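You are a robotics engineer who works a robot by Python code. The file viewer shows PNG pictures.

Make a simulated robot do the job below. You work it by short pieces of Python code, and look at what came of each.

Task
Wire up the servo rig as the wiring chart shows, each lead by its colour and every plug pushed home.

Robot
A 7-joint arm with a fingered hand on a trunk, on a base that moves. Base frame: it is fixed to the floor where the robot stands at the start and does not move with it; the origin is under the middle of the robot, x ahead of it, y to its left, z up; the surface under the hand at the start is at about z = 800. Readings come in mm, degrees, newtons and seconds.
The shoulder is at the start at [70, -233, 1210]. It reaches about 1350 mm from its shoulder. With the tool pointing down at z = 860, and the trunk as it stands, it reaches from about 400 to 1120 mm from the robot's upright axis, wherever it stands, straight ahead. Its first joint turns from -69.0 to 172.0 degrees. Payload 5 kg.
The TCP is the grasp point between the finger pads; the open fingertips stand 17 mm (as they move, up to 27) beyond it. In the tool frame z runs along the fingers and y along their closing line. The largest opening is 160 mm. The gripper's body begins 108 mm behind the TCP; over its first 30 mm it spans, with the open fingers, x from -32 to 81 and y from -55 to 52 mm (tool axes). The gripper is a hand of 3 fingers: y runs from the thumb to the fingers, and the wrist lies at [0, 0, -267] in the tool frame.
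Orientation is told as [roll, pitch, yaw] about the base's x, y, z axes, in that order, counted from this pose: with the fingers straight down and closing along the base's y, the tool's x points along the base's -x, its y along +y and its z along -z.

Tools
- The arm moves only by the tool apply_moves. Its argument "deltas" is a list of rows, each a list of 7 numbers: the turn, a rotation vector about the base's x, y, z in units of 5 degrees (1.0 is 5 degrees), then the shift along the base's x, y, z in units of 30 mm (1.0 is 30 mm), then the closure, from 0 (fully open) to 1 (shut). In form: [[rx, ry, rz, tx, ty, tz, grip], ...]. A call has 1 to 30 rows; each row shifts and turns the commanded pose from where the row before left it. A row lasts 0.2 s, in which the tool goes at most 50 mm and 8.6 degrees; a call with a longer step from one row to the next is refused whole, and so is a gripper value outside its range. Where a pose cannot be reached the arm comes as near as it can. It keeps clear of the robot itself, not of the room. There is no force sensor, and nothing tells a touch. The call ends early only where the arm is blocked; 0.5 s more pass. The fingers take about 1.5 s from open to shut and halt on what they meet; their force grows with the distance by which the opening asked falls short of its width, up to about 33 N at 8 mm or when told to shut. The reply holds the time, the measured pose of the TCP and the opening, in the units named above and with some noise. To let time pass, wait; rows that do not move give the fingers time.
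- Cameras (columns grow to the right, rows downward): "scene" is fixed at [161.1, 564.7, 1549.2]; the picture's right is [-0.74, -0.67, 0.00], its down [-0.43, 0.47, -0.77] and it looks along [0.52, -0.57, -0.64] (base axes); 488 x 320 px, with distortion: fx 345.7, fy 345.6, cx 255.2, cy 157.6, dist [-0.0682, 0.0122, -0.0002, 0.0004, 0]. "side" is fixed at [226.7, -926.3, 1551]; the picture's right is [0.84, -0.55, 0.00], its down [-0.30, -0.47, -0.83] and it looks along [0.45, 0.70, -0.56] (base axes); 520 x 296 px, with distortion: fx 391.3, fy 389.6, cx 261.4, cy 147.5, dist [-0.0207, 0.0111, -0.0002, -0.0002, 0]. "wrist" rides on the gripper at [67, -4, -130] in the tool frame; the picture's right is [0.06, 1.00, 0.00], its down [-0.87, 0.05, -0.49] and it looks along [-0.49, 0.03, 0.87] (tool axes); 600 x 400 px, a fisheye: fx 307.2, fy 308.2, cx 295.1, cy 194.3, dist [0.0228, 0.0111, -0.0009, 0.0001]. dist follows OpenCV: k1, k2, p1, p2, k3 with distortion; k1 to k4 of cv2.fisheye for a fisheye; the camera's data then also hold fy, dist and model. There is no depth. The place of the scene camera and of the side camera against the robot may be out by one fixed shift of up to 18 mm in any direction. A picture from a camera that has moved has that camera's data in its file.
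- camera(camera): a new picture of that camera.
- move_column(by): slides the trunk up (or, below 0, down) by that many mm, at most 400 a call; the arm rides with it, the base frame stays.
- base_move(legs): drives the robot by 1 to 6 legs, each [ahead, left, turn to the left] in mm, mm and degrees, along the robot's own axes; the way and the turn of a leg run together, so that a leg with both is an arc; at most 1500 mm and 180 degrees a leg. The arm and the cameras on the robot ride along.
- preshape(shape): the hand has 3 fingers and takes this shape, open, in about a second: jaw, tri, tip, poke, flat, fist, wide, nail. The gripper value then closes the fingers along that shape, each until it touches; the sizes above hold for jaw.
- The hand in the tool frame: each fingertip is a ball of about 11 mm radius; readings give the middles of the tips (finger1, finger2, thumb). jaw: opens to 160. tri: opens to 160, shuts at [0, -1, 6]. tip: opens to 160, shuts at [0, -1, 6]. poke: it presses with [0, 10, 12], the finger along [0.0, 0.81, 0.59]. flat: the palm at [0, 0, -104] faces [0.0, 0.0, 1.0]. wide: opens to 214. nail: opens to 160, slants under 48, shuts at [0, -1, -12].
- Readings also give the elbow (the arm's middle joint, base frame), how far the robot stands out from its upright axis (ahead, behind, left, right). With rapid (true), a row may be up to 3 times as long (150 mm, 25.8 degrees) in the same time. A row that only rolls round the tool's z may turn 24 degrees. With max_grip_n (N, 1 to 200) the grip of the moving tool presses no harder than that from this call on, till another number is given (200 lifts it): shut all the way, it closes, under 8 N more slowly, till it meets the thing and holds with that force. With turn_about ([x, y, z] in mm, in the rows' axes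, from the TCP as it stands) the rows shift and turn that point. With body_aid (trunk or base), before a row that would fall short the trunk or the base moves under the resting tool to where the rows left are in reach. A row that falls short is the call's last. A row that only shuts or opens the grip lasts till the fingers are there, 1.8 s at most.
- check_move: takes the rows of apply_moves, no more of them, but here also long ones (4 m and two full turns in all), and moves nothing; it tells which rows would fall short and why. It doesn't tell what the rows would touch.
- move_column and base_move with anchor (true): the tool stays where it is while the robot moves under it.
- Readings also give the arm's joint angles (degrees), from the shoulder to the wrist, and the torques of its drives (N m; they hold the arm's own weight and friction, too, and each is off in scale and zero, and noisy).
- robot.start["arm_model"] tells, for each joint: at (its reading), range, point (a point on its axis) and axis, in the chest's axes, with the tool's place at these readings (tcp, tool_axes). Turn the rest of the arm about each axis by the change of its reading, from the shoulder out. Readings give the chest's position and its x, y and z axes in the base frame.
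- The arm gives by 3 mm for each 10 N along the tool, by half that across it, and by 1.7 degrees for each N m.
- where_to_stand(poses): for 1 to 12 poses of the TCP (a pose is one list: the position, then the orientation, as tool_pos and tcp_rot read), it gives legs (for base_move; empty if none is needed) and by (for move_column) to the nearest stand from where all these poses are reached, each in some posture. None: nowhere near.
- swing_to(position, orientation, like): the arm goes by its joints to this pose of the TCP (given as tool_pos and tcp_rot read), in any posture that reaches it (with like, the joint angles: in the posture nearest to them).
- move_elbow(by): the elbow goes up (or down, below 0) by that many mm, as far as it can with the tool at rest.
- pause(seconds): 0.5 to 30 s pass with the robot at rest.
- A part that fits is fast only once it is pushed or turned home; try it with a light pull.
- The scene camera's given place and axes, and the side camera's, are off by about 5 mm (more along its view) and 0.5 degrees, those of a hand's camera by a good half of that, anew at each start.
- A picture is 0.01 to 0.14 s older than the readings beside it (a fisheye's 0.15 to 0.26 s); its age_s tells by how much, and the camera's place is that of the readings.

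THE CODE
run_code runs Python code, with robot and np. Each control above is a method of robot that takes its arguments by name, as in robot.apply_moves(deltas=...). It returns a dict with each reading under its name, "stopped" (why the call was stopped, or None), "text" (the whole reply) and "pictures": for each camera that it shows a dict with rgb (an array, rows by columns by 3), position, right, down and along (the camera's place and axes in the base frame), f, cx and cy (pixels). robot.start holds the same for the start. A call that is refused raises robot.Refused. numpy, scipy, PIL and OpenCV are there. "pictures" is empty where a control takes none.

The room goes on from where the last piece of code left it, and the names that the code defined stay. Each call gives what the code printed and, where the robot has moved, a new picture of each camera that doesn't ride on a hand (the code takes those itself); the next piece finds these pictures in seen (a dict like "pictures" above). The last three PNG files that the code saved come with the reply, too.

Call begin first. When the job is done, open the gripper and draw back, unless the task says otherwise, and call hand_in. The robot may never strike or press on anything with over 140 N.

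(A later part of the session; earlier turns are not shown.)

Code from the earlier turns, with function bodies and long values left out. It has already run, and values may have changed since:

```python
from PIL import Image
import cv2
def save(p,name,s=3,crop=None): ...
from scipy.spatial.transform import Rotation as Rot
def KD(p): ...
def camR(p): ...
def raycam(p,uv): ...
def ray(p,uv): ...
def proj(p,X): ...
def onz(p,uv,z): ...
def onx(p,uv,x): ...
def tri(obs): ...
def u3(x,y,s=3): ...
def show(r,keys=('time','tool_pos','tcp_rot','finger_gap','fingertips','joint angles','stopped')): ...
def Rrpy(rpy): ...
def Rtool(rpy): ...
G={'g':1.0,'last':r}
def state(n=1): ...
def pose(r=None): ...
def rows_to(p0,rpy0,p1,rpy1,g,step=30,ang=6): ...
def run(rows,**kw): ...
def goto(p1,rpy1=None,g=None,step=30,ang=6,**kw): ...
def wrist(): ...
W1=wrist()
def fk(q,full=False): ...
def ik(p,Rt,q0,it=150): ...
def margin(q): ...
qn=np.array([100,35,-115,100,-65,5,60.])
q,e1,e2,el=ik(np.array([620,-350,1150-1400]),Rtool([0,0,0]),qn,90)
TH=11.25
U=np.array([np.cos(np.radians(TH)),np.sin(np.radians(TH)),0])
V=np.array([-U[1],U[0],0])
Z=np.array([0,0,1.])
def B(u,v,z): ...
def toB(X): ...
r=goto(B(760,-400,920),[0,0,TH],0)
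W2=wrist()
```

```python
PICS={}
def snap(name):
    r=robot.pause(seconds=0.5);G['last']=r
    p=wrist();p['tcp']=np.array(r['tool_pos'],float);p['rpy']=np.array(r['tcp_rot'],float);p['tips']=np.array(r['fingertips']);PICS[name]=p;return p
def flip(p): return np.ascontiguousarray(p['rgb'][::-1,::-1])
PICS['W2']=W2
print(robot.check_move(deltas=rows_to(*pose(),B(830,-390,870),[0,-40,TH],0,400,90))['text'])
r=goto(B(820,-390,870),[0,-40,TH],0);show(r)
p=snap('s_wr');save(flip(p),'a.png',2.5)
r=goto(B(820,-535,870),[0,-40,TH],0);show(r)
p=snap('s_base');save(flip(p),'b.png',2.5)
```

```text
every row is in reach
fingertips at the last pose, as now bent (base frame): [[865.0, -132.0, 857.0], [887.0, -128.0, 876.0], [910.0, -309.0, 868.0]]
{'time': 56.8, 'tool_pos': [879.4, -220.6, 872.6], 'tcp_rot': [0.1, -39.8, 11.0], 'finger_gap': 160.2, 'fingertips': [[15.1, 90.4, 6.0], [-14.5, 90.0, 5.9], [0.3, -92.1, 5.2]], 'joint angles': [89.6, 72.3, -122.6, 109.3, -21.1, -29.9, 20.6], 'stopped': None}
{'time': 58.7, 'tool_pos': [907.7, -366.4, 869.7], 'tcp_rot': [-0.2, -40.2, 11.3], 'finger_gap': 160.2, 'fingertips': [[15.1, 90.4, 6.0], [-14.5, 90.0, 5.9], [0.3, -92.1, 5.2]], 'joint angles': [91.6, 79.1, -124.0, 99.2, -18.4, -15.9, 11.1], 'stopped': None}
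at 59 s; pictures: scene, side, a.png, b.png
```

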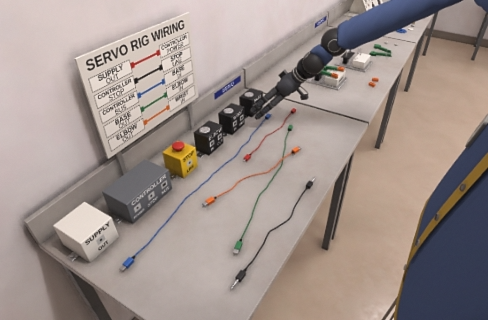

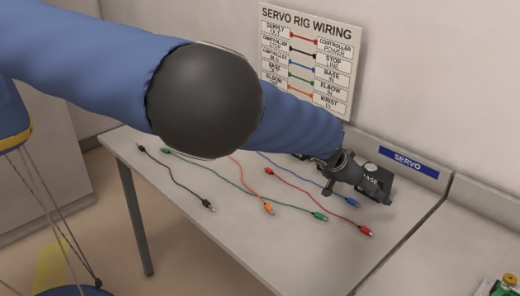

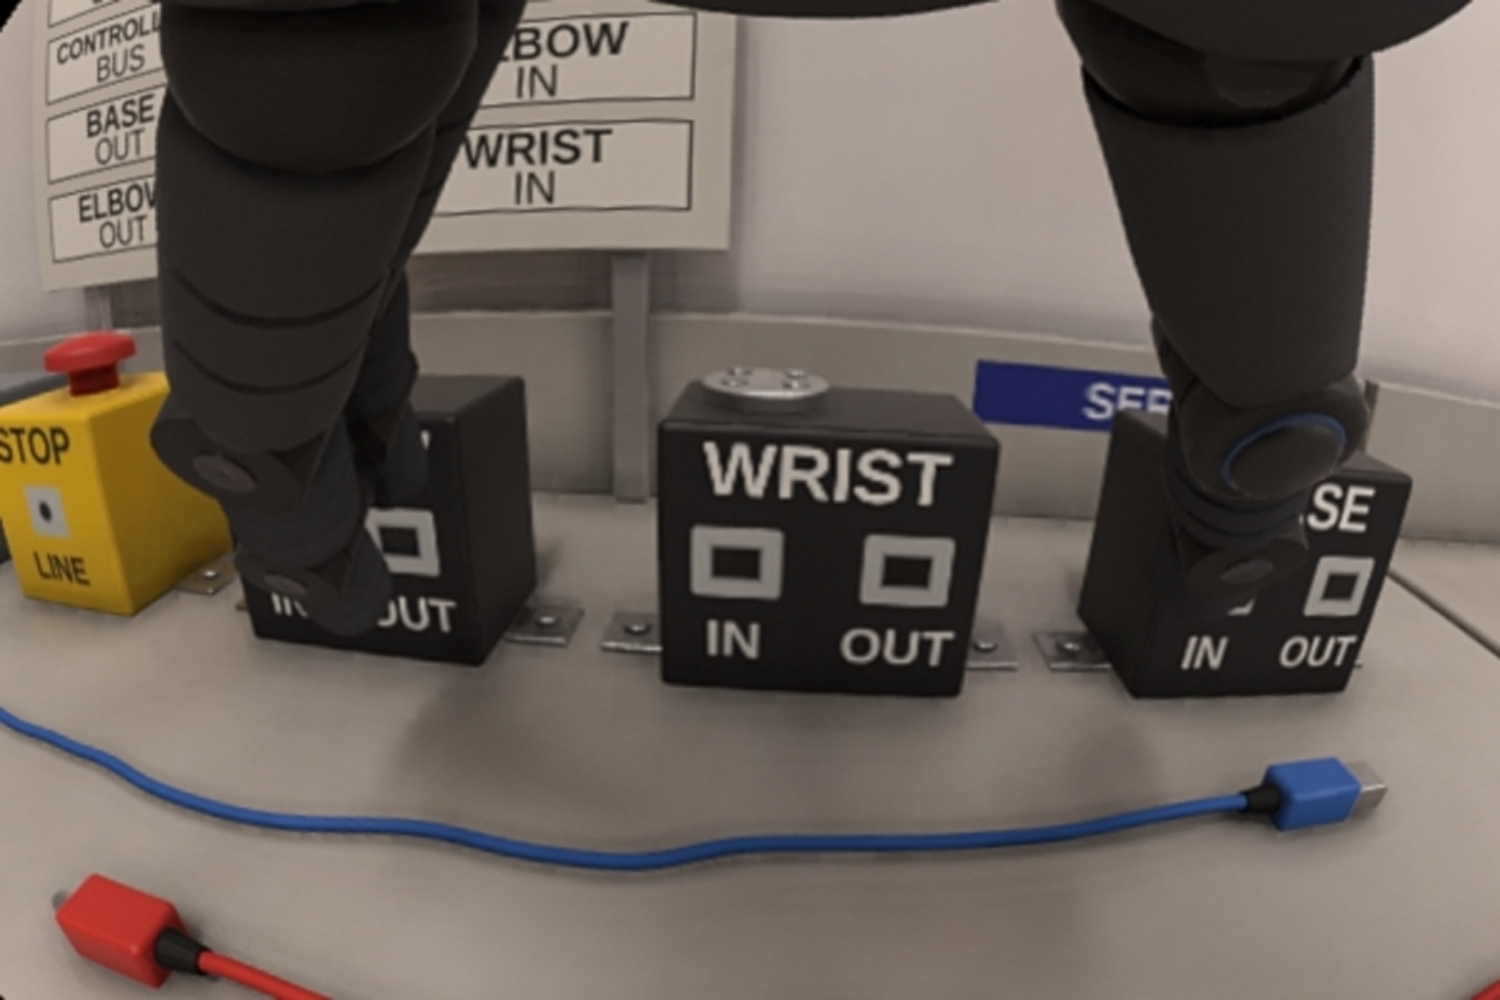

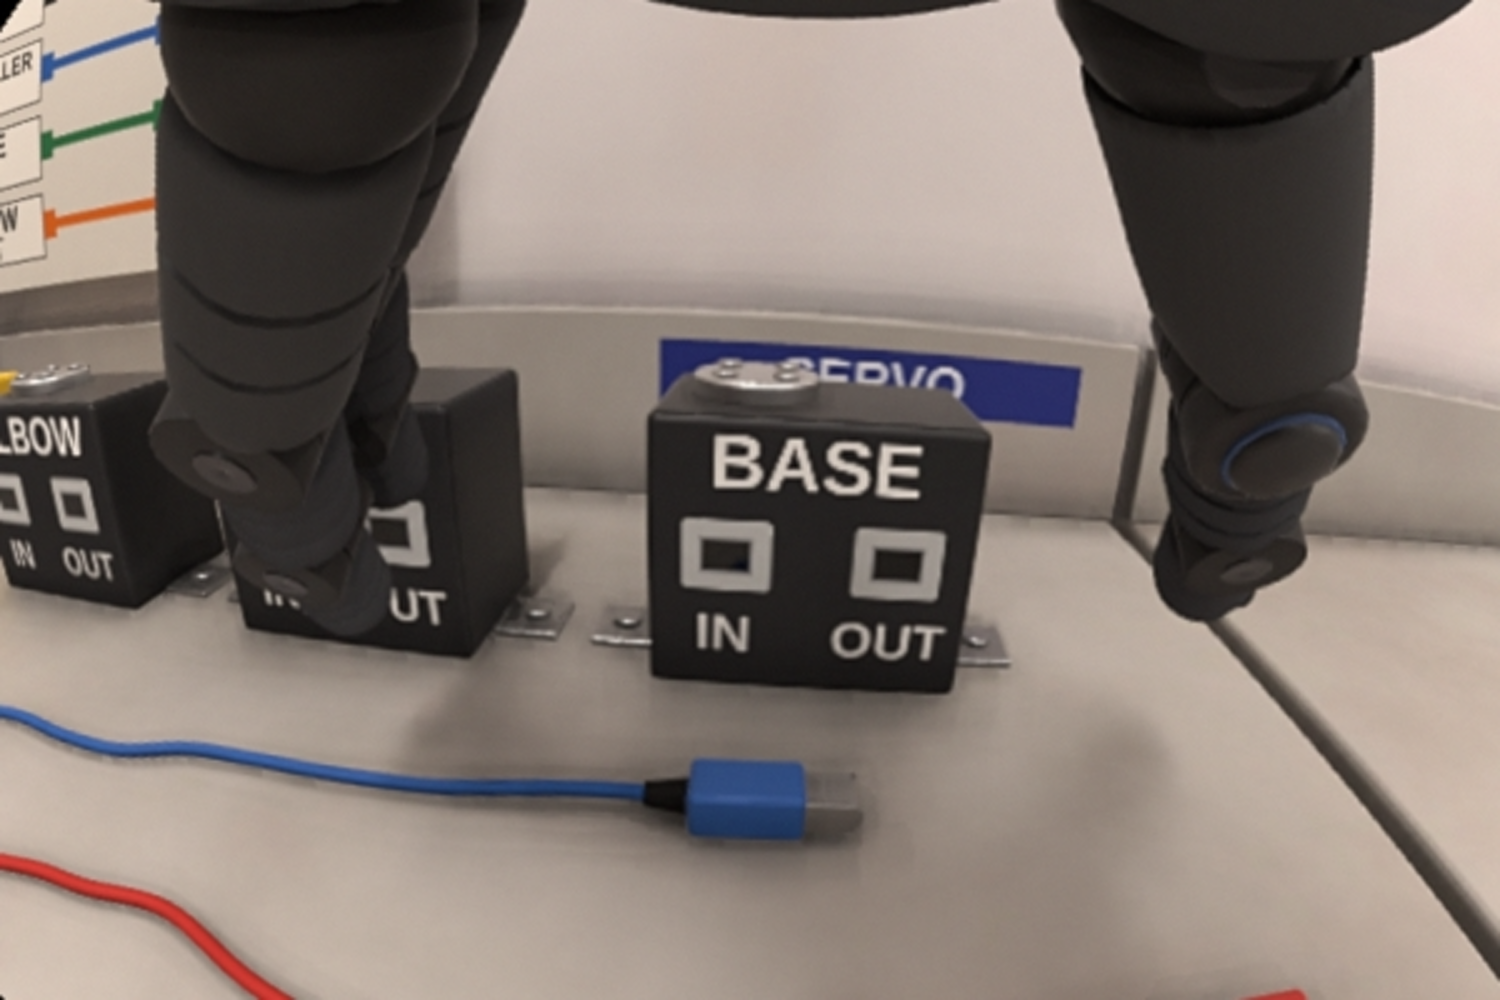

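```python
for nm,v in [('s_elb',-244),('s_line',-99),('s_ctl',76),('s_sup',230)]:
    r=goto(B(820,v,875),[0,-40,TH],0);show(r,('tool_pos','tcp_rot','joint angles','stopped'))
    p=snap(nm)
save(flip(PICS['s_line']),'a.png',2.5)
save(flip(PICS['s_ctl']),'b.png',2.5)
save(flip(PICS['s_sup']),'c.png',2.5)
```

```text
{'tool_pos': [852.6, -80.6, 874.3], 'tcp_rot': [0.2, -39.9, 10.9], 'joint angles': [86.6, 61.7, -119.2, 114.9, -27.0, -42.0, 33.0], 'stopped': None}
{'tool_pos': [822.3, 62.9, 876.5], 'tcp_rot': [-0.3, -40.1, 11.7], 'joint angles': [85.9, 47.5, -116.4, 117.2, -40.6, -51.1, 52.4], 'stopped': None}
{'tool_pos': [790.8, 235.5, 874.6], 'tcp_rot': [0.0, -40.1, 11.2], 'joint angles': [82.8, 27.2, -110.7, 111.4, -61.8, -54.5, 77.9], 'stopped': None}
{'tool_pos': [760.0, 385.3, 876.9], 'tcp_rot': [0.1, -40.0, 11.3], 'joint angles': [81.6, 10.6, -107.2, 102.0, -74.2, -52.2, 91.4], 'stopped': None}
at 69 s; pictures: scene, side, a.png, b.png, c.png
```

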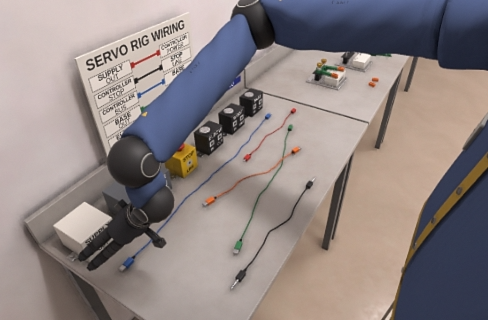

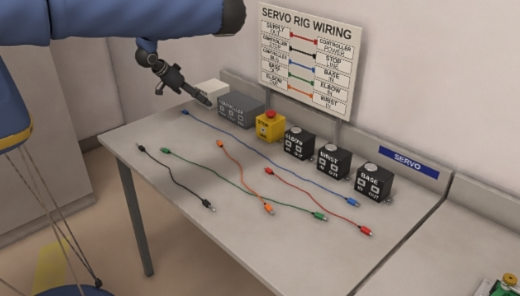

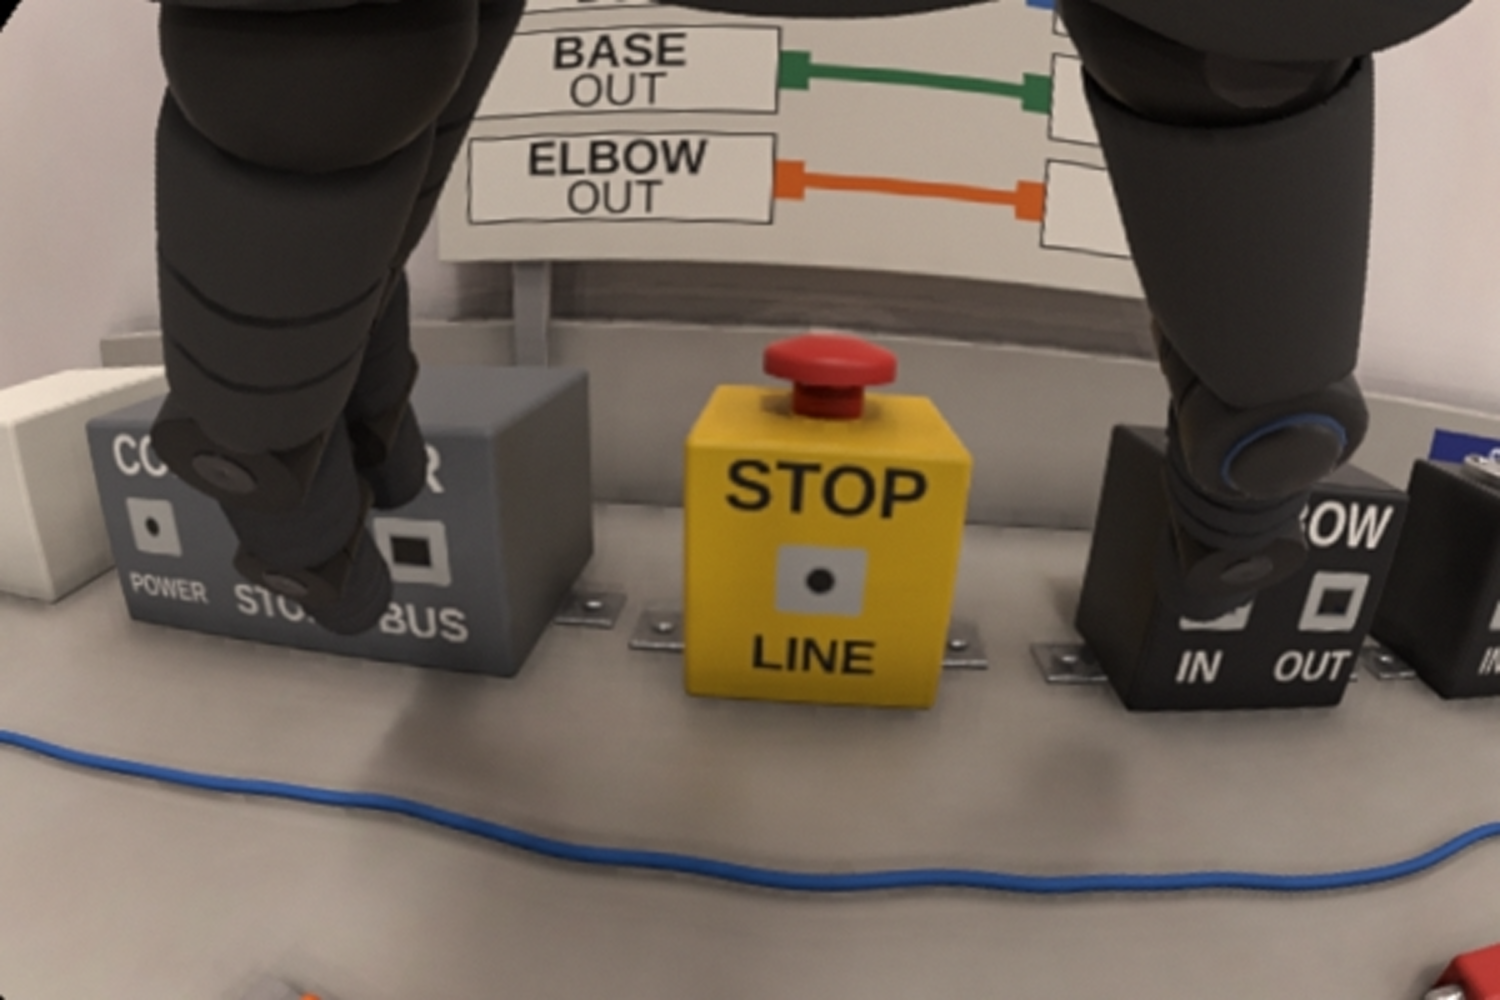

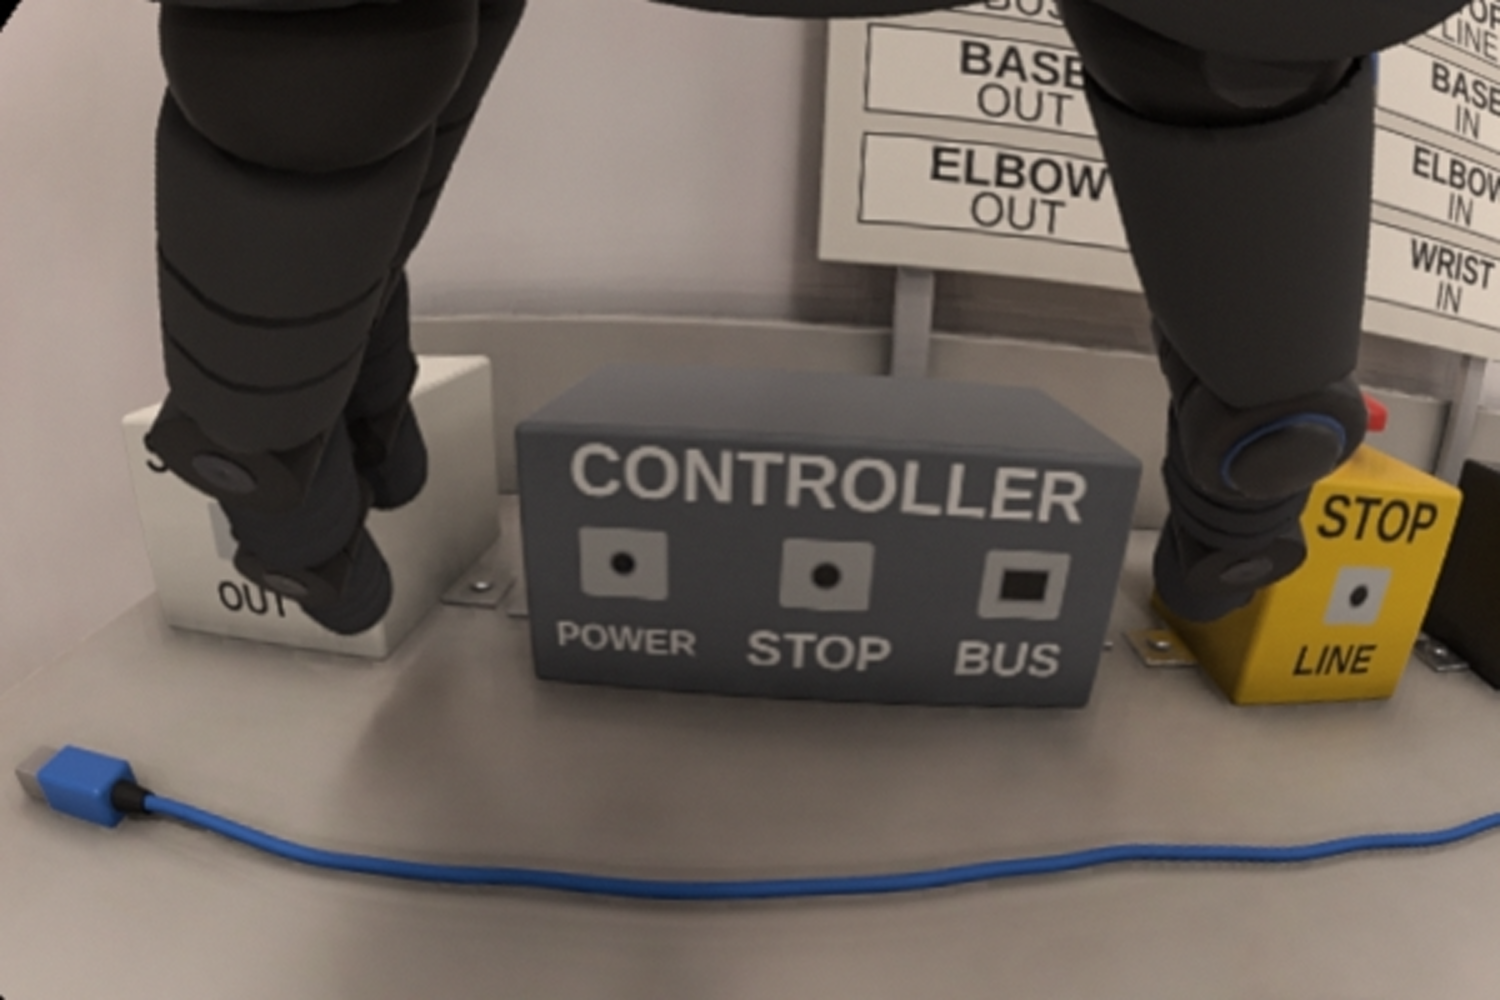

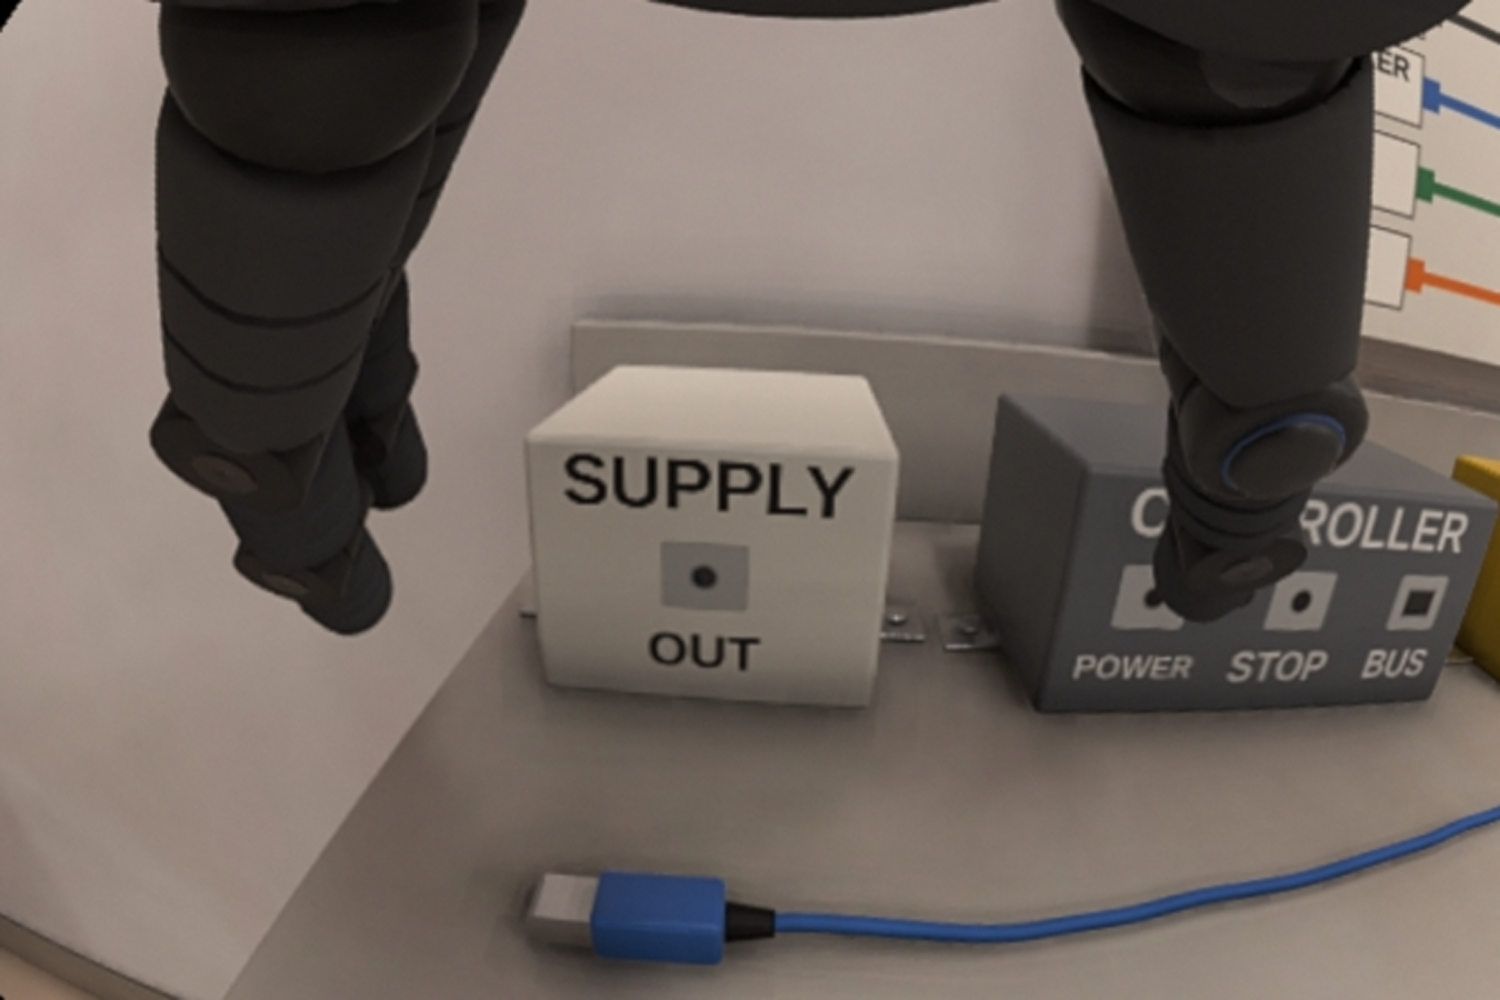

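```python
views=[('v1',(780,200,900),(0,0,0)),('v2',(770,90,900),(0,0,35)),('v3',(770,60,900),(0,0,-35)),('v4',(790,-60,900),(0,0,0)),('v5',(790,-244,880),(0,0,0)),
('v6',(770,-330,900),(0,0,40)),('v7',(770,-440,900),(0,0,-40)),('v8',(790,-535,880),(0,0,0))]
for nm,p_,a in views:
    r=goto(B(*p_),[a[0],a[1],TH+a[2]],0);show(r,('tool_pos','tcp_rot','joint angles','stopped'))
    snap(nm)
Image.fromarray(np.vstack([np.hstack([flip(PICS[f'v{i+1}']) for i in range(j,j+2)]) for j in (0,2,4,6)])).save('a.png')
for k,p in PICS.items():
    if 'tcp' in p:
        Rt=Rtool(p['rpy']);print(k,Rt.T@(p['position']-p['tcp']),Rt.T@p['along'],Rt.T@p['right'])
```

```text
{'tool_pos': [725.5, 348.2, 899.0], 'tcp_rot': [0.1, -0.1, 11.4], 'joint angles': [92.6, 12.3, -108.7, 92.9, -71.6, 1.2, 80.3], 'stopped': None}
{'tool_pos': [736.6, 237.6, 901.1], 'tcp_rot': [-0.1, 0.0, 45.8], 'joint angles': [96.9, 21.6, -115.2, 101.1, -66.7, 1.8, 43.8], 'stopped': None}
{'tool_pos': [746.0, 208.4, 899.5], 'tcp_rot': [0.0, 0.3, -23.6], 'joint angles': [93.2, 25.7, -109.8, 101.1, -71.4, -0.8, 109.5], 'stopped': None}
{'tool_pos': [785.3, 96.0, 897.7], 'tcp_rot': [-0.1, -0.3, 11.2], 'joint angles': [96.7, 34.5, -116.2, 101.9, -67.1, 0.2, 66.3], 'stopped': None}
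{'tool_pos': [822.4, -85.1, 882.3], 'tcp_rot': [0.1, 0.0, 11.0], 'joint angles': [96.7, 48.4, -119.9, 98.6, -64.6, 0.5, 49.3], 'stopped': None}
{'tool_pos': [820.3, -173.0, 898.6], 'tcp_rot': [-0.1, 0.0, 51.7], 'joint angles': [102.4, 55.1, -124.7, 99.5, -64.7, 2.5, 2.5], 'stopped': None}
{'tool_pos': [840.2, -280.9, 901.1], 'tcp_rot': [0.4, 0.3, -28.9], 'joint angles': [98.0, 62.3, -117.9, 92.2, -68.9, 2.9, 69.5], 'stopped': None}
{'tool_pos': [879.9, -369.7, 879.6], 'tcp_rot': [0.0, 0.0, 11.0], 'joint angles': [99.4, 61.7, -124.3, 80.9, -64.9, 8.0, 19.8], 'stopped': None}
s_wr [  67.65   -5.06 -129.63] [-0.49  0.03  0.87] [0.06 1.   0.  ]
s_base [  65.83   -3.51 -130.24] [-0.49  0.03  0.87] [ 0.06  1.   -0.  ]
s_elb [  66.89   -2.92 -129.32] [-0.49  0.03  0.87] [ 0.06  1.   -0.  ]
s_line [  66.17   -5.15 -130.04] [-0.49  0.03  0.87] [ 0.07  1.   -0.  ]
s_ctl [  66.99   -3.96 -129.31] [-0.49  0.03  0.87] [ 0.06  1.   -0.  ]
s_sup [  67.21   -2.56 -130.03] [-0.49  0.03  0.87] [0.06 1.   0.  ]
v1 [  65.13   -5.67 -130.02] [-0.49  0.03  0.87] [ 0.06  1.   -0.  ]
v2 [  66.26   -5.24 -128.89] [-0.49  0.03  0.87] [ 0.06  1.   -0.  ]
v3 [  65.2    -3.28 -130.77] [-0.49  0.03  0.87] [0.06 1.   0.  ]
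v4 [  65.89   -3.19 -130.04] [-0.49  0.03  0.87] [ 0.06  1.   -0.  ]
v5 [  66.18   -5.62 -128.83] [-0.49  0.03  0.87] [ 0.06  1.   -0.  ]
v6 [  66.01   -5.33 -130.69] [-0.49  0.03  0.87] [0.06 1.   0.  ]
v7 [  64.12   -3.62 -129.19] [-0.49  0.03  0.87] [ 0.06  1.   -0.  ]
v8 [  64.92   -3.27 -128.3 ] [-0.49  0.03  0.87] [0.06 1.   0.  ]
at 92 s; pictures: scene, side, a.png
```

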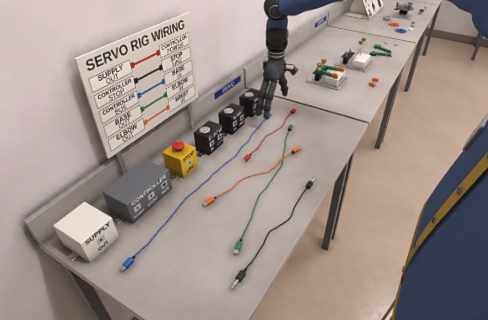

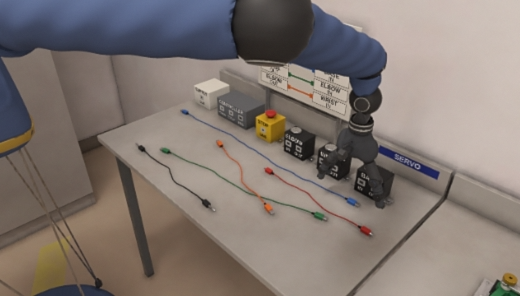

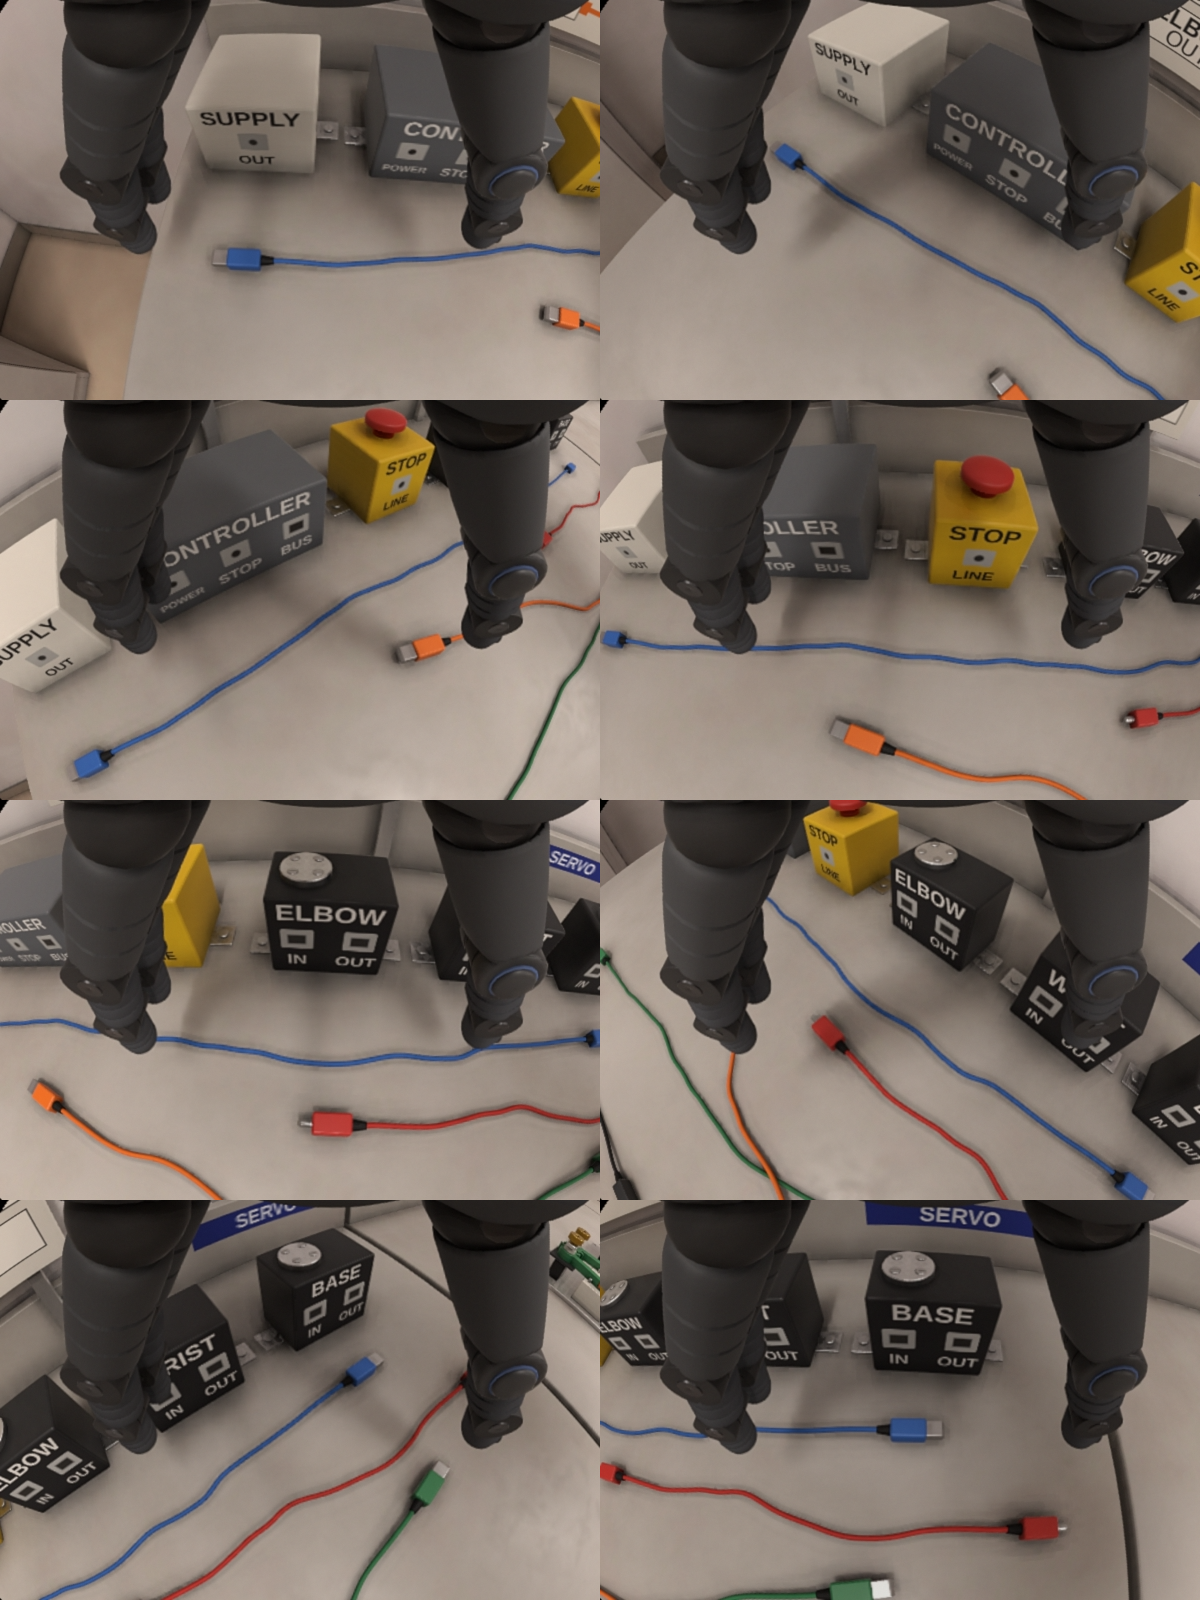

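```python
for i in range(4):
    r=robot.camera(camera='wrist');p=r['pictures']['wrist'];print(list(r.keys()) if i==0 else '',p['position'],p['along'].round(4).tolist())
for i in range(4):
    r=robot.pause(seconds=0.5);print(r['tool_pos'],r['tcp_rot'],r['joint angles'],r['joint torques'],r['chest position'])
    p=wrist();print('   ',p['position'],p['along'].round(4).tolist())
```

```text
['stopped', 'text', 'taken', 'pictures'] [ 816.8 -385.2 1008. ] [0.4743, 0.1234, -0.8717]
 [ 816.8 -385.2 1008. ] [0.4743, 0.1234, -0.8717]
 [ 816.8 -385.2 1008. ] [0.4743, 0.1234, -0.8717]
 [ 816.8 -385.2 1008. ] [0.4743, 0.1234, -0.8717]
[879.9, -369.6, 879.7] [0.0, 0.0, 11.0] [99.4, 61.7, -124.3, 80.9, -64.9, 8.0, 19.8] [36.44, -3.38, 18.65, -6.09, 0.73, 0.59, -0.79] [17.9, 126.9, 1392.1]
    [ 816.8 -385.1 1008. ] [0.4743, 0.1233, -0.8717]
[879.9, -369.6, 879.7] [0.0, 0.0, 11.0] [99.4, 61.7, -124.3, 80.9, -64.9, 8.0, 19.8] [36.79, -3.17, 19.08, -6.68, 0.6, 0.52, -0.8] [17.9, 126.9, 1392.1]
    [ 816.7 -385.2 1008. ] [0.4743, 0.1233, -0.8717]
[879.9, -369.6, 879.7] [0.0, 0.0, 11.0] [99.4, 61.7, -124.3, 80.9, -64.9, 8.0, 19.8] [36.94, -2.7, 19.3, -6.62, 0.56, 0.64, -0.72] [17.9, 126.9, 1392.1]
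    [ 816.7 -385.2 1008. ] [0.4743, 0.1233, -0.8717]
[879.9, -369.6, 879.7] [0.0, 0.0, 11.0] [99.4, 61.7, -124.3, 80.9, -64.9, 8.0, 19.8] [37.12, -3.17, 19.03, -6.15, 0.68, 0.59, -0.78] [17.9, 126.9, 1392.1]
    [ 816.7 -385.2 1008. ] [0.4743, 0.1233, -0.8717]
at 94 s; pictures: scene, side
```

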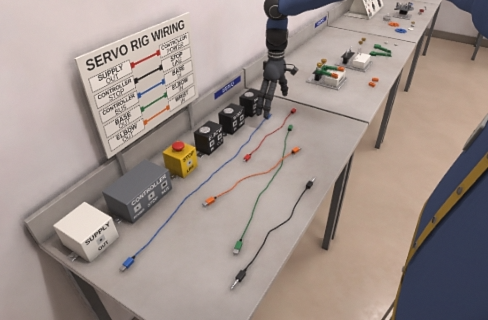

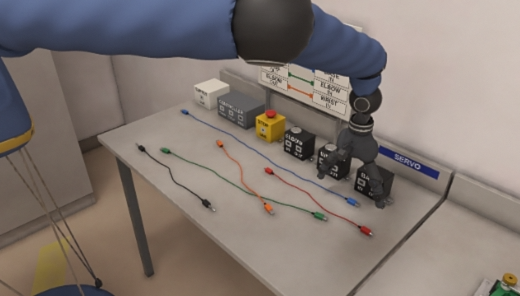

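```python
def uf(x,y,s=2.5): # coords in flipped, scaled picture -> raw pixel
    return (599-((x+.5)/s-.5),399-((y+.5)/s-.5))
print(toB(tri([(PICS['s_wr'],uf(736,562)),(PICS['W2'],uf(722,353))])[0]))
print(toB(tri([(PICS['s_ctl'],uf(623,563)),(PICS['v1'],uf(412,151,1))])[0]))
print(toB(tri([(PICS['s_sup'],uf(704,576)),(PICS['v1'],uf(253,142,1))])[0]))
print(toB(tri([(PICS['s_base'],uf(897,565)),(PICS['v8'],uf(362,142,1))])[0]))
def rect(p,O,a,b,wa,wb,s=8):
    xa=(np.arange(int(2*wa*s)+1)/s-wa);xb=(np.arange(int(2*wb*s)+1)/s-wb)
    X=O+xa[None,:,None]*a+xb[:,None,None]*b
    uv=proj(p,X.reshape(-1,3)).reshape(len(xb),len(xa),2).astype(np.float32)
    return cv2.remap(p['rgb'],uv[...,0],uv[...,1],cv2.INTER_CUBIC)
```

```text
[ 871.22 -380.53  843.33]
[874.14 117.1  843.13]
[875.58 247.5  841.94]
[ 870.59 -570.26  844.84]
at 94 s; pictures: none, as the robot has not moved
```

```python
SOCK={'sup':247.5,'pow':117,'cstop':62,'bus':7,'line':-112,'elbin':-234,'elbout':-281,'wrin':-380.5,'wrout':-427.5,'bin':-523,'bout':-570}
SOCK={k:np.array([874+v*0.006,v,843.]) for k,v in SOCK.items()}
from scipy import ndimage as ndi
def find_sock(p,S0,kind,s=8,w=22):
    O=B(*S0)
    im=rect(p,O,-V,-Z,w,w,s).astype(np.float32).mean(2)
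    yy,xx=np.mgrid[-13*s:13*s+1,-15*s:15*s+1]/s
    bez=(abs(xx)<=12)&(abs(yy)<=10.5)
    hole=(np.hypot(xx,yy)<=3.4) if kind=='round' else (abs(xx)<=6.8)&(abs(yy)<=4.5)
    T=ndi.gaussian_filter((~hole).astype(np.float32),s*0.7)
    m=int(4.5*s);T=T[m:-m,m:-m].copy()
    if kind!='round':
        T=ndi.gaussian_filter((bez&~hole).astype(np.float32),s*0.7)
    res=cv2.matchTemplate(im,T,cv2.TM_CCOEFF_NORMED)
    j,i=np.unravel_index(res.argmax(),res.shape)
    cx=(i+(T.shape[1]-1)/2)/s-w;cy=(j+(T.shape[0]-1)/2)/s-w
    X=O-V*cx-Z*cy
    return X,res.max(),im,(cx,cy)
KIND={k:('round' if k in('sup','pow','cstop','line') else 'rect') for k in SOCK}
OBS=[];tiles=[]
PICS['W1']=W1
for nm,p in PICS.items():
    for k,S0 in SOCK.items():
        uv=proj(p,B(*S0))[0]
        if not(20<uv[0]<580 and 20<uv[1]<380):continue
        if np.linalg.norm(B(*S0)-p['position'])>380:continue
        X,sc,im,c=find_sock(p,S0,KIND[k])
        if sc>0.8:
            OBS.append((nm,k,proj(p,X)[0],sc))
            t=np.dstack([im]*3).clip(0,255).astype(np.uint8);cv2.drawMarker(t,(int((c[0]+22)*8),int((c[1]+22)*8)),(255,0,0),0,30,2)
            cv2.putText(t,f'{len(OBS)-1} {nm} {k} {sc:.2f}',(2,25),0,0.8,(255,255,0),2)
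            tiles.append(cv2.resize(t,(176,176),interpolation=cv2.INTER_AREA))
while len(tiles)%8:tiles.append(tiles[0]*0)
Image.fromarray(np.vstack([np.hstack(tiles[i:i+8]) for i in range(0,len(tiles),8)])).save('a.png')
```

```text
at 94 s; pictures: a.png
```

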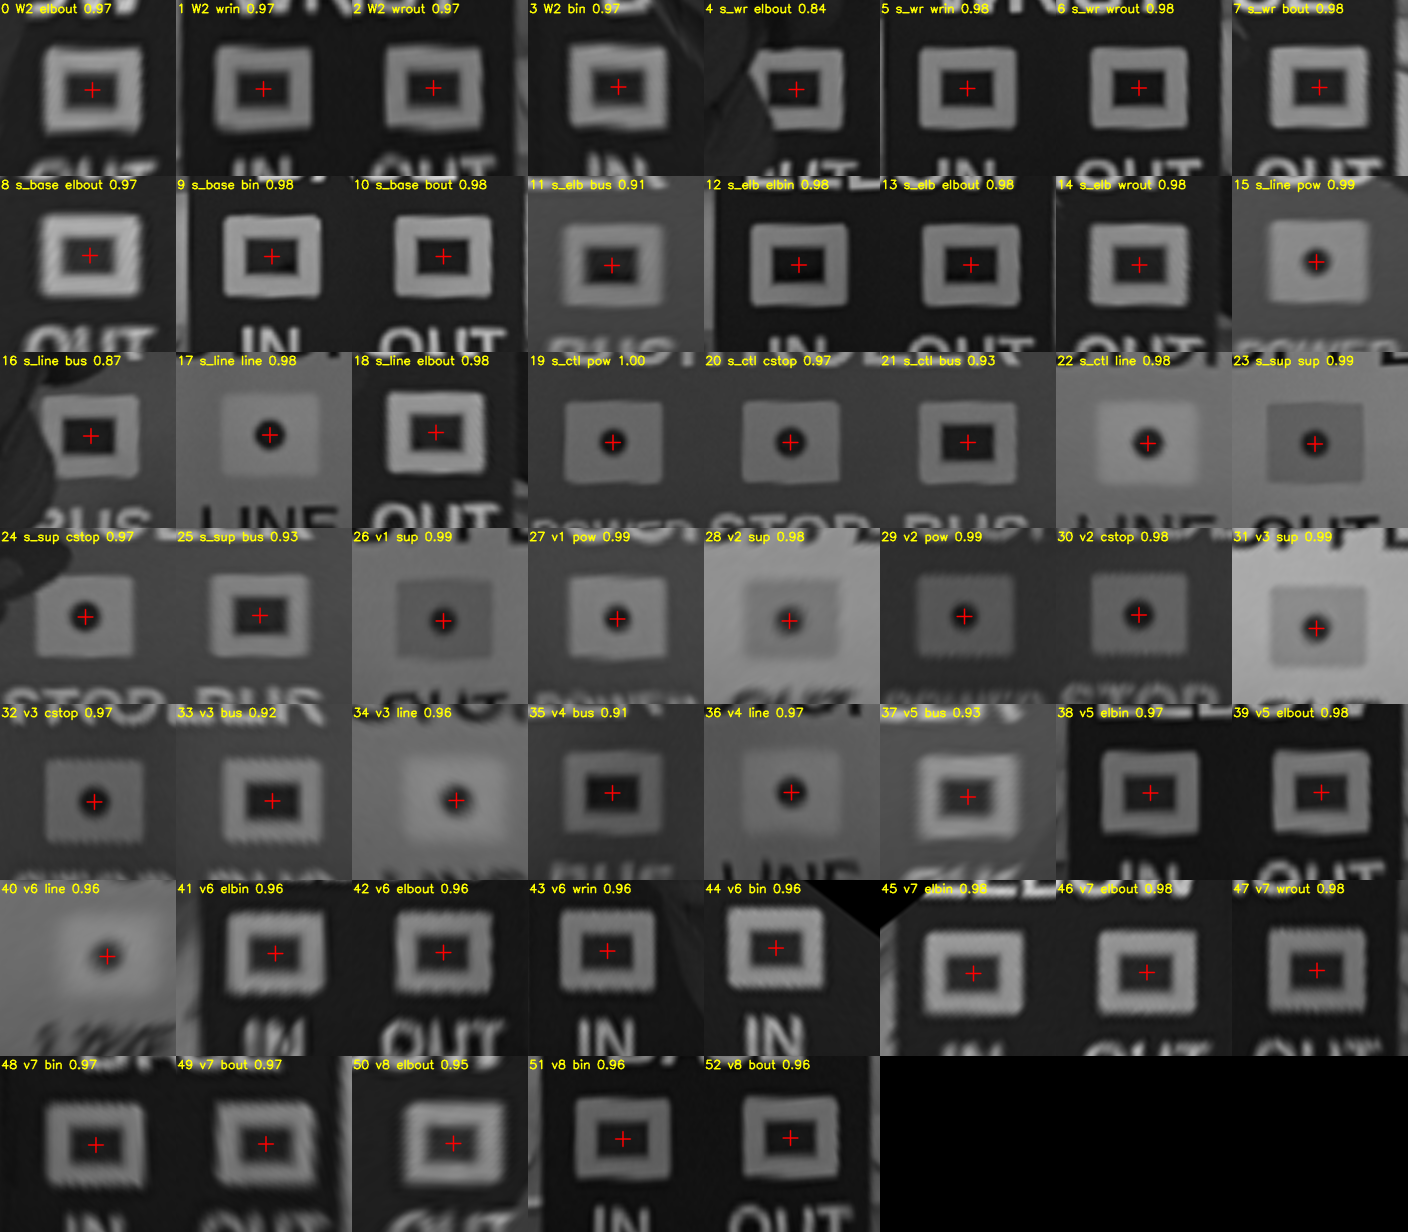

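```python
from scipy.optimize import least_squares
OB=[o for o in OBS if o[3]>0.9]
names=list(SOCK)
Ps=[p for p in PICS.values() if 'tcp' in p]
TC=np.mean([Rtool(p['rpy']).T@(p['position']-p['tcp']) for p in Ps],0)
RC=Rot.from_matrix([Rtool(p['rpy']).T@camR(p) for p in Ps]).mean().as_matrix()
print(TC,RC)
def corr(p,m,src='cam'):
    q=dict(p)
    if src=='cam' or 'tcp' not in p: R=camR(p);t=p['position']
    else: Rt=Rtool(p['rpy']);R=Rt@RC;t=p['tcp']+Rt@TC
    q['position']=t+R@m[:3];R=R@Rot.from_rotvec(m[3:6],degrees=True).as_matrix()
    q['right'],q['down'],q['along']=R.T
    return q
for src in ['cam','tcp']:
    def res(x):
        S_=x[6:].reshape(-1,3);Q={n:corr(PICS[n],x[:6],src) for n in set(o[0] for o in OB)}
        return np.r_[np.concatenate([proj(Q[n],B(*S_[names.index(k)]))[0]-uv for n,k,uv,sc in OB]),x[:3]/10,x[3:6]/1]
    x0=np.r_[np.zeros(6),np.concatenate([SOCK[k] for k in names])]
    s=least_squares(res,x0);print(src,'rms',np.sqrt(np.mean(s.fun**2)),s.x[:6])
    cov=np.linalg.inv(s.jac.T@s.jac)*np.mean(s.fun**2);print(np.sqrt(np.diag(cov))[:9])
    print(s.x[6:].reshape(-1,3).T)
    if src=='cam': sc_=s
```

```text
[  66.03   -4.17 -129.66] [[ 0.06 -0.87 -0.49]
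 [ 1.    0.05  0.03]
 [-0.   -0.49  0.87]]
cam rms 0.617346517319857 [ 3.06 -2.5  -0.33 -0.17 -0.03 -0.07]
[0.41 0.66 0.28 0.12 0.07 0.04 0.69 0.46 0.65]
[[ 874.04  872.57  873.54  872.5   872.55  872.28  871.61  873.15  871.17  871.05  870.95]
 [ 250.81  119.81   64.74   10.14 -110.32 -232.63 -278.75 -377.37 -423.5  -521.81 -567.83]
 [ 840.24  841.48  840.65  841.29  841.56  840.94  841.75  839.92  841.13  842.13  841.82]]
tcp rms 0.5567131755768434 [ 4.26 -2.37 -1.37 -0.13 -0.15 -0.03]
[0.37 0.6  0.25 0.11 0.07 0.04 0.62 0.41 0.58]
[[ 871.75  872.88  871.82  871.97  871.11  870.51  870.87  869.56  868.71  871.02  871.87]
 [ 250.77  120.97   65.59   10.46 -109.52 -232.24 -278.03 -376.12 -421.9  -521.74 -568.15]
 [ 842.35  841.45  842.01  841.97  842.18  842.86  842.37  842.94  843.64  841.6   841.37]]
at 94 s; pictures: none, as the robot has not moved
```

```python
pn=sorted(set(o[0] for o in OB))
def setpose(p,t,R):
    q=dict(p);q['position']=t;q['right'],q['down'],q['along']=R.T;return q
def avgpose(p):
    R=camR(p);t=p['position']
    if 'tcp' in p:
        Rt=Rtool(p['rpy']);t=(t+p['tcp']+Rt@TC)/2;R=Rot.from_matrix([R,Rt@RC]).mean().as_matrix()
    return setpose(p,t,R)
AV={n:avgpose(PICS[n]) for n in pn}
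def pert(p,d):
    return setpose(p,p['position']+d[:3],Rot.from_rotvec(d[3:],degrees=True).as_matrix()@camR(p))
def res(x):
    m=x[:6];u0,du,z0,dz=x[6:10];vs=x[10:21];d=x[21:].reshape(-1,6)
    Q={n:pert(corr(AV[n],m),d[i]) for i,n in enumerate(pn)}
    out=[]
    for n,k,uv,sc in OB:
        v=vs[names.index(k)];out.append((proj(Q[n],B(u0+du*v/1000,v,z0+dz*v/1000))[0]-uv)/0.15)
    return np.r_[np.concatenate(out),m[:3]/3,m[3:]/0.3,(d[:,:3]/0.6).ravel(),(d[:,3:]/0.07).ravel(),dz/0.5]
x0=np.r_[np.zeros(6),872,0,842,0,[SOCK[k][1] for k in names],np.zeros(6*len(pn))]
s=least_squares(res,x0);n2=2*len(OB);print('px rms',np.sqrt(np.mean(s.fun[:n2]**2))*0.15)
cov=np.linalg.inv(s.jac.T@s.jac);print(s.x[:21]);print(np.sqrt(np.diag(cov))[:21]);print(np.diff(s.x[10:21]))
d=s.x[21:].reshape(-1,6)
for i,n in enumerate(pn):
    p=PICS[n];print(n,d[i],'cam-avg',p['position']-AV[n]['position'],Rot.from_matrix(camR(p)@camR(AV[n]).T).as_rotvec(degrees=True))
MOUNT=s.x[:6].copy();FIT=s.x.copy()
```

```text
px rms 0.04412891746411348
[   3.58   -2.52   -0.75   -0.12   -0.08   -0.02  872.04    2.22  841.5    -0.07  250.57  120.26   65.19   10.11 -110.03 -232.08 -278.09 -376.95
 -422.95 -521.83 -567.88]
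[0.53 0.47 0.47 0.08 0.04 0.04 0.42 0.82 0.53 0.43 0.63 0.56 0.55 0.55 0.57 0.55 0.54 0.54 0.55 0.58 0.63]
[-130.3   -55.08  -55.08 -120.14 -122.04  -46.01  -98.86  -46.    -98.88  -46.05]
W2 [ 0.12  0.05  0.62  0.01 -0.03  0.01] cam-avg [0. 0. 0.] [0. 0. 0.]
s_base [ 0.44  0.31 -0.55 -0.05  0.01  0.02] cam-avg [-0.17  0.3   0.28] [ 0.05 -0.03 -0.05]
s_ctl [ 0.17 -0.12  0.22 -0.05 -0.02 -0.  ] cam-avg [-0.27  0.06 -0.44] [ 0.08 -0.05 -0.02]
s_elb [ 0.36  0.99 -0.03  0.   -0.01  0.08] cam-avg [-0.33  0.57 -0.4 ] [ 0.03  0.03 -0.  ]
s_line [-0.58  0.01 -0.38  0.03  0.04 -0.  ] cam-avg [-0.07 -0.51  0.1 ] [-0.01 -0.03  0.1 ]
s_sup [-0.22 -0.29  0.18  0.05  0.01 -0.06] cam-avg [-0.72  0.68 -0.24] [-0.06 -0.01  0.02]
s_wr [-0.13 -0.3   0.23 -0.02 -0.01 -0.03] cam-avg [-0.51 -0.55 -0.54] [-0.02 -0.02 -0.05]
v1 [-0.15  0.    0.16  0.01  0.   -0.01] cam-avg [ 0.59 -0.65  0.18] [ 0.01  0.02 -0.02]
v2 [-0.02  0.2  -0.07  0.04  0.01 -0.04] cam-avg [ 0.3  -0.46 -0.39] [0.02 0.04 0.03]
v3 [ 0.13  0.25 -0.12  0.01 -0.    0.02] cam-avg [0.56 0.24 0.55] [-0.08 -0.   -0.03]
v4 [ 0.22 -0.46 -0.13 -0.04 -0.01  0.01] cam-avg [-0.03  0.5   0.18] [ 0.   -0.   -0.02]
v5 [ 0.24 -0.13 -0.24 -0.02 -0.    0.  ] cam-avg [ 0.07 -0.73 -0.42] [0.01 0.01 0.06]
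v6 [-0.17 -0.05 -0.06  0.    0.01  0.01] cam-avg [ 0.46 -0.35  0.51] [-0.01 -0.02 -0.04]
v7 [-0.05 -0.23 -0.26  0.03  0.02 -0.03] cam-avg [ 0.97 -0.22 -0.24] [0.04 0.04 0.02]
v8 [-0.36 -0.23  0.43  0.    0.    0.  ] cam-avg [ 0.46  0.55 -0.68] [-0.04  0.04  0.04]
at 94 s; pictures: none, as the robot has not moved
```

```python
SK={k:B(FIT[6]+FIT[7]*v/1000,v,FIT[8]) for k,v in zip(names,FIT[10:21])}
CP={n:pert(corr(AV[n],MOUNT),d[i]) for i,n in enumerate(pn)}
def cal(p): return corr(avgpose(p),MOUNT)
def crop(p,X,w=35,s=8):
    c=proj(p,X)[0];x0,y0=int(c[0])-w,int(c[1])-w
    M=np.array([[s,0,-x0*s+(s-1)/2],[0,s,-y0*s+(s-1)/2]],float)
    return cv2.warpAffine(p['rgb'],M,(2*w*s,2*w*s),flags=cv2.INTER_CUBIC),M
X=tri([(CP['s_base'],uf(746,797)),(CP['v8'],uf(309,229,1))])[0];print(toB(X))
X2=tri([(CP['s_sup'],uf(660,915)),(CP['v1'],uf(244,259,1))])[0];print(toB(X2))
X3=tri([(CP['v5'],uf(333,324,1)),(CP['v6'],uf(229,233,1))])[0];print(toB(X3))
t=[crop(CP[n],x,35,6)[0][::-1,::-1] for n,x in [('s_base',X),('v8',X),('s_wr',X),('s_sup',X2),('v1',X2),('s_ctl',X2),('v5',X3),('v6',X3),('v4',X3)]]
Image.fromarray(np.vstack([np.hstack(t[i:i+3]) for i in (0,3,6)])).save('a.png')
```

```text
[ 816.74 -532.34  805.89]
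[785.8  249.49 806.92]
[ 748.79 -263.52  806.58]
at 94 s; pictures: a.png
```

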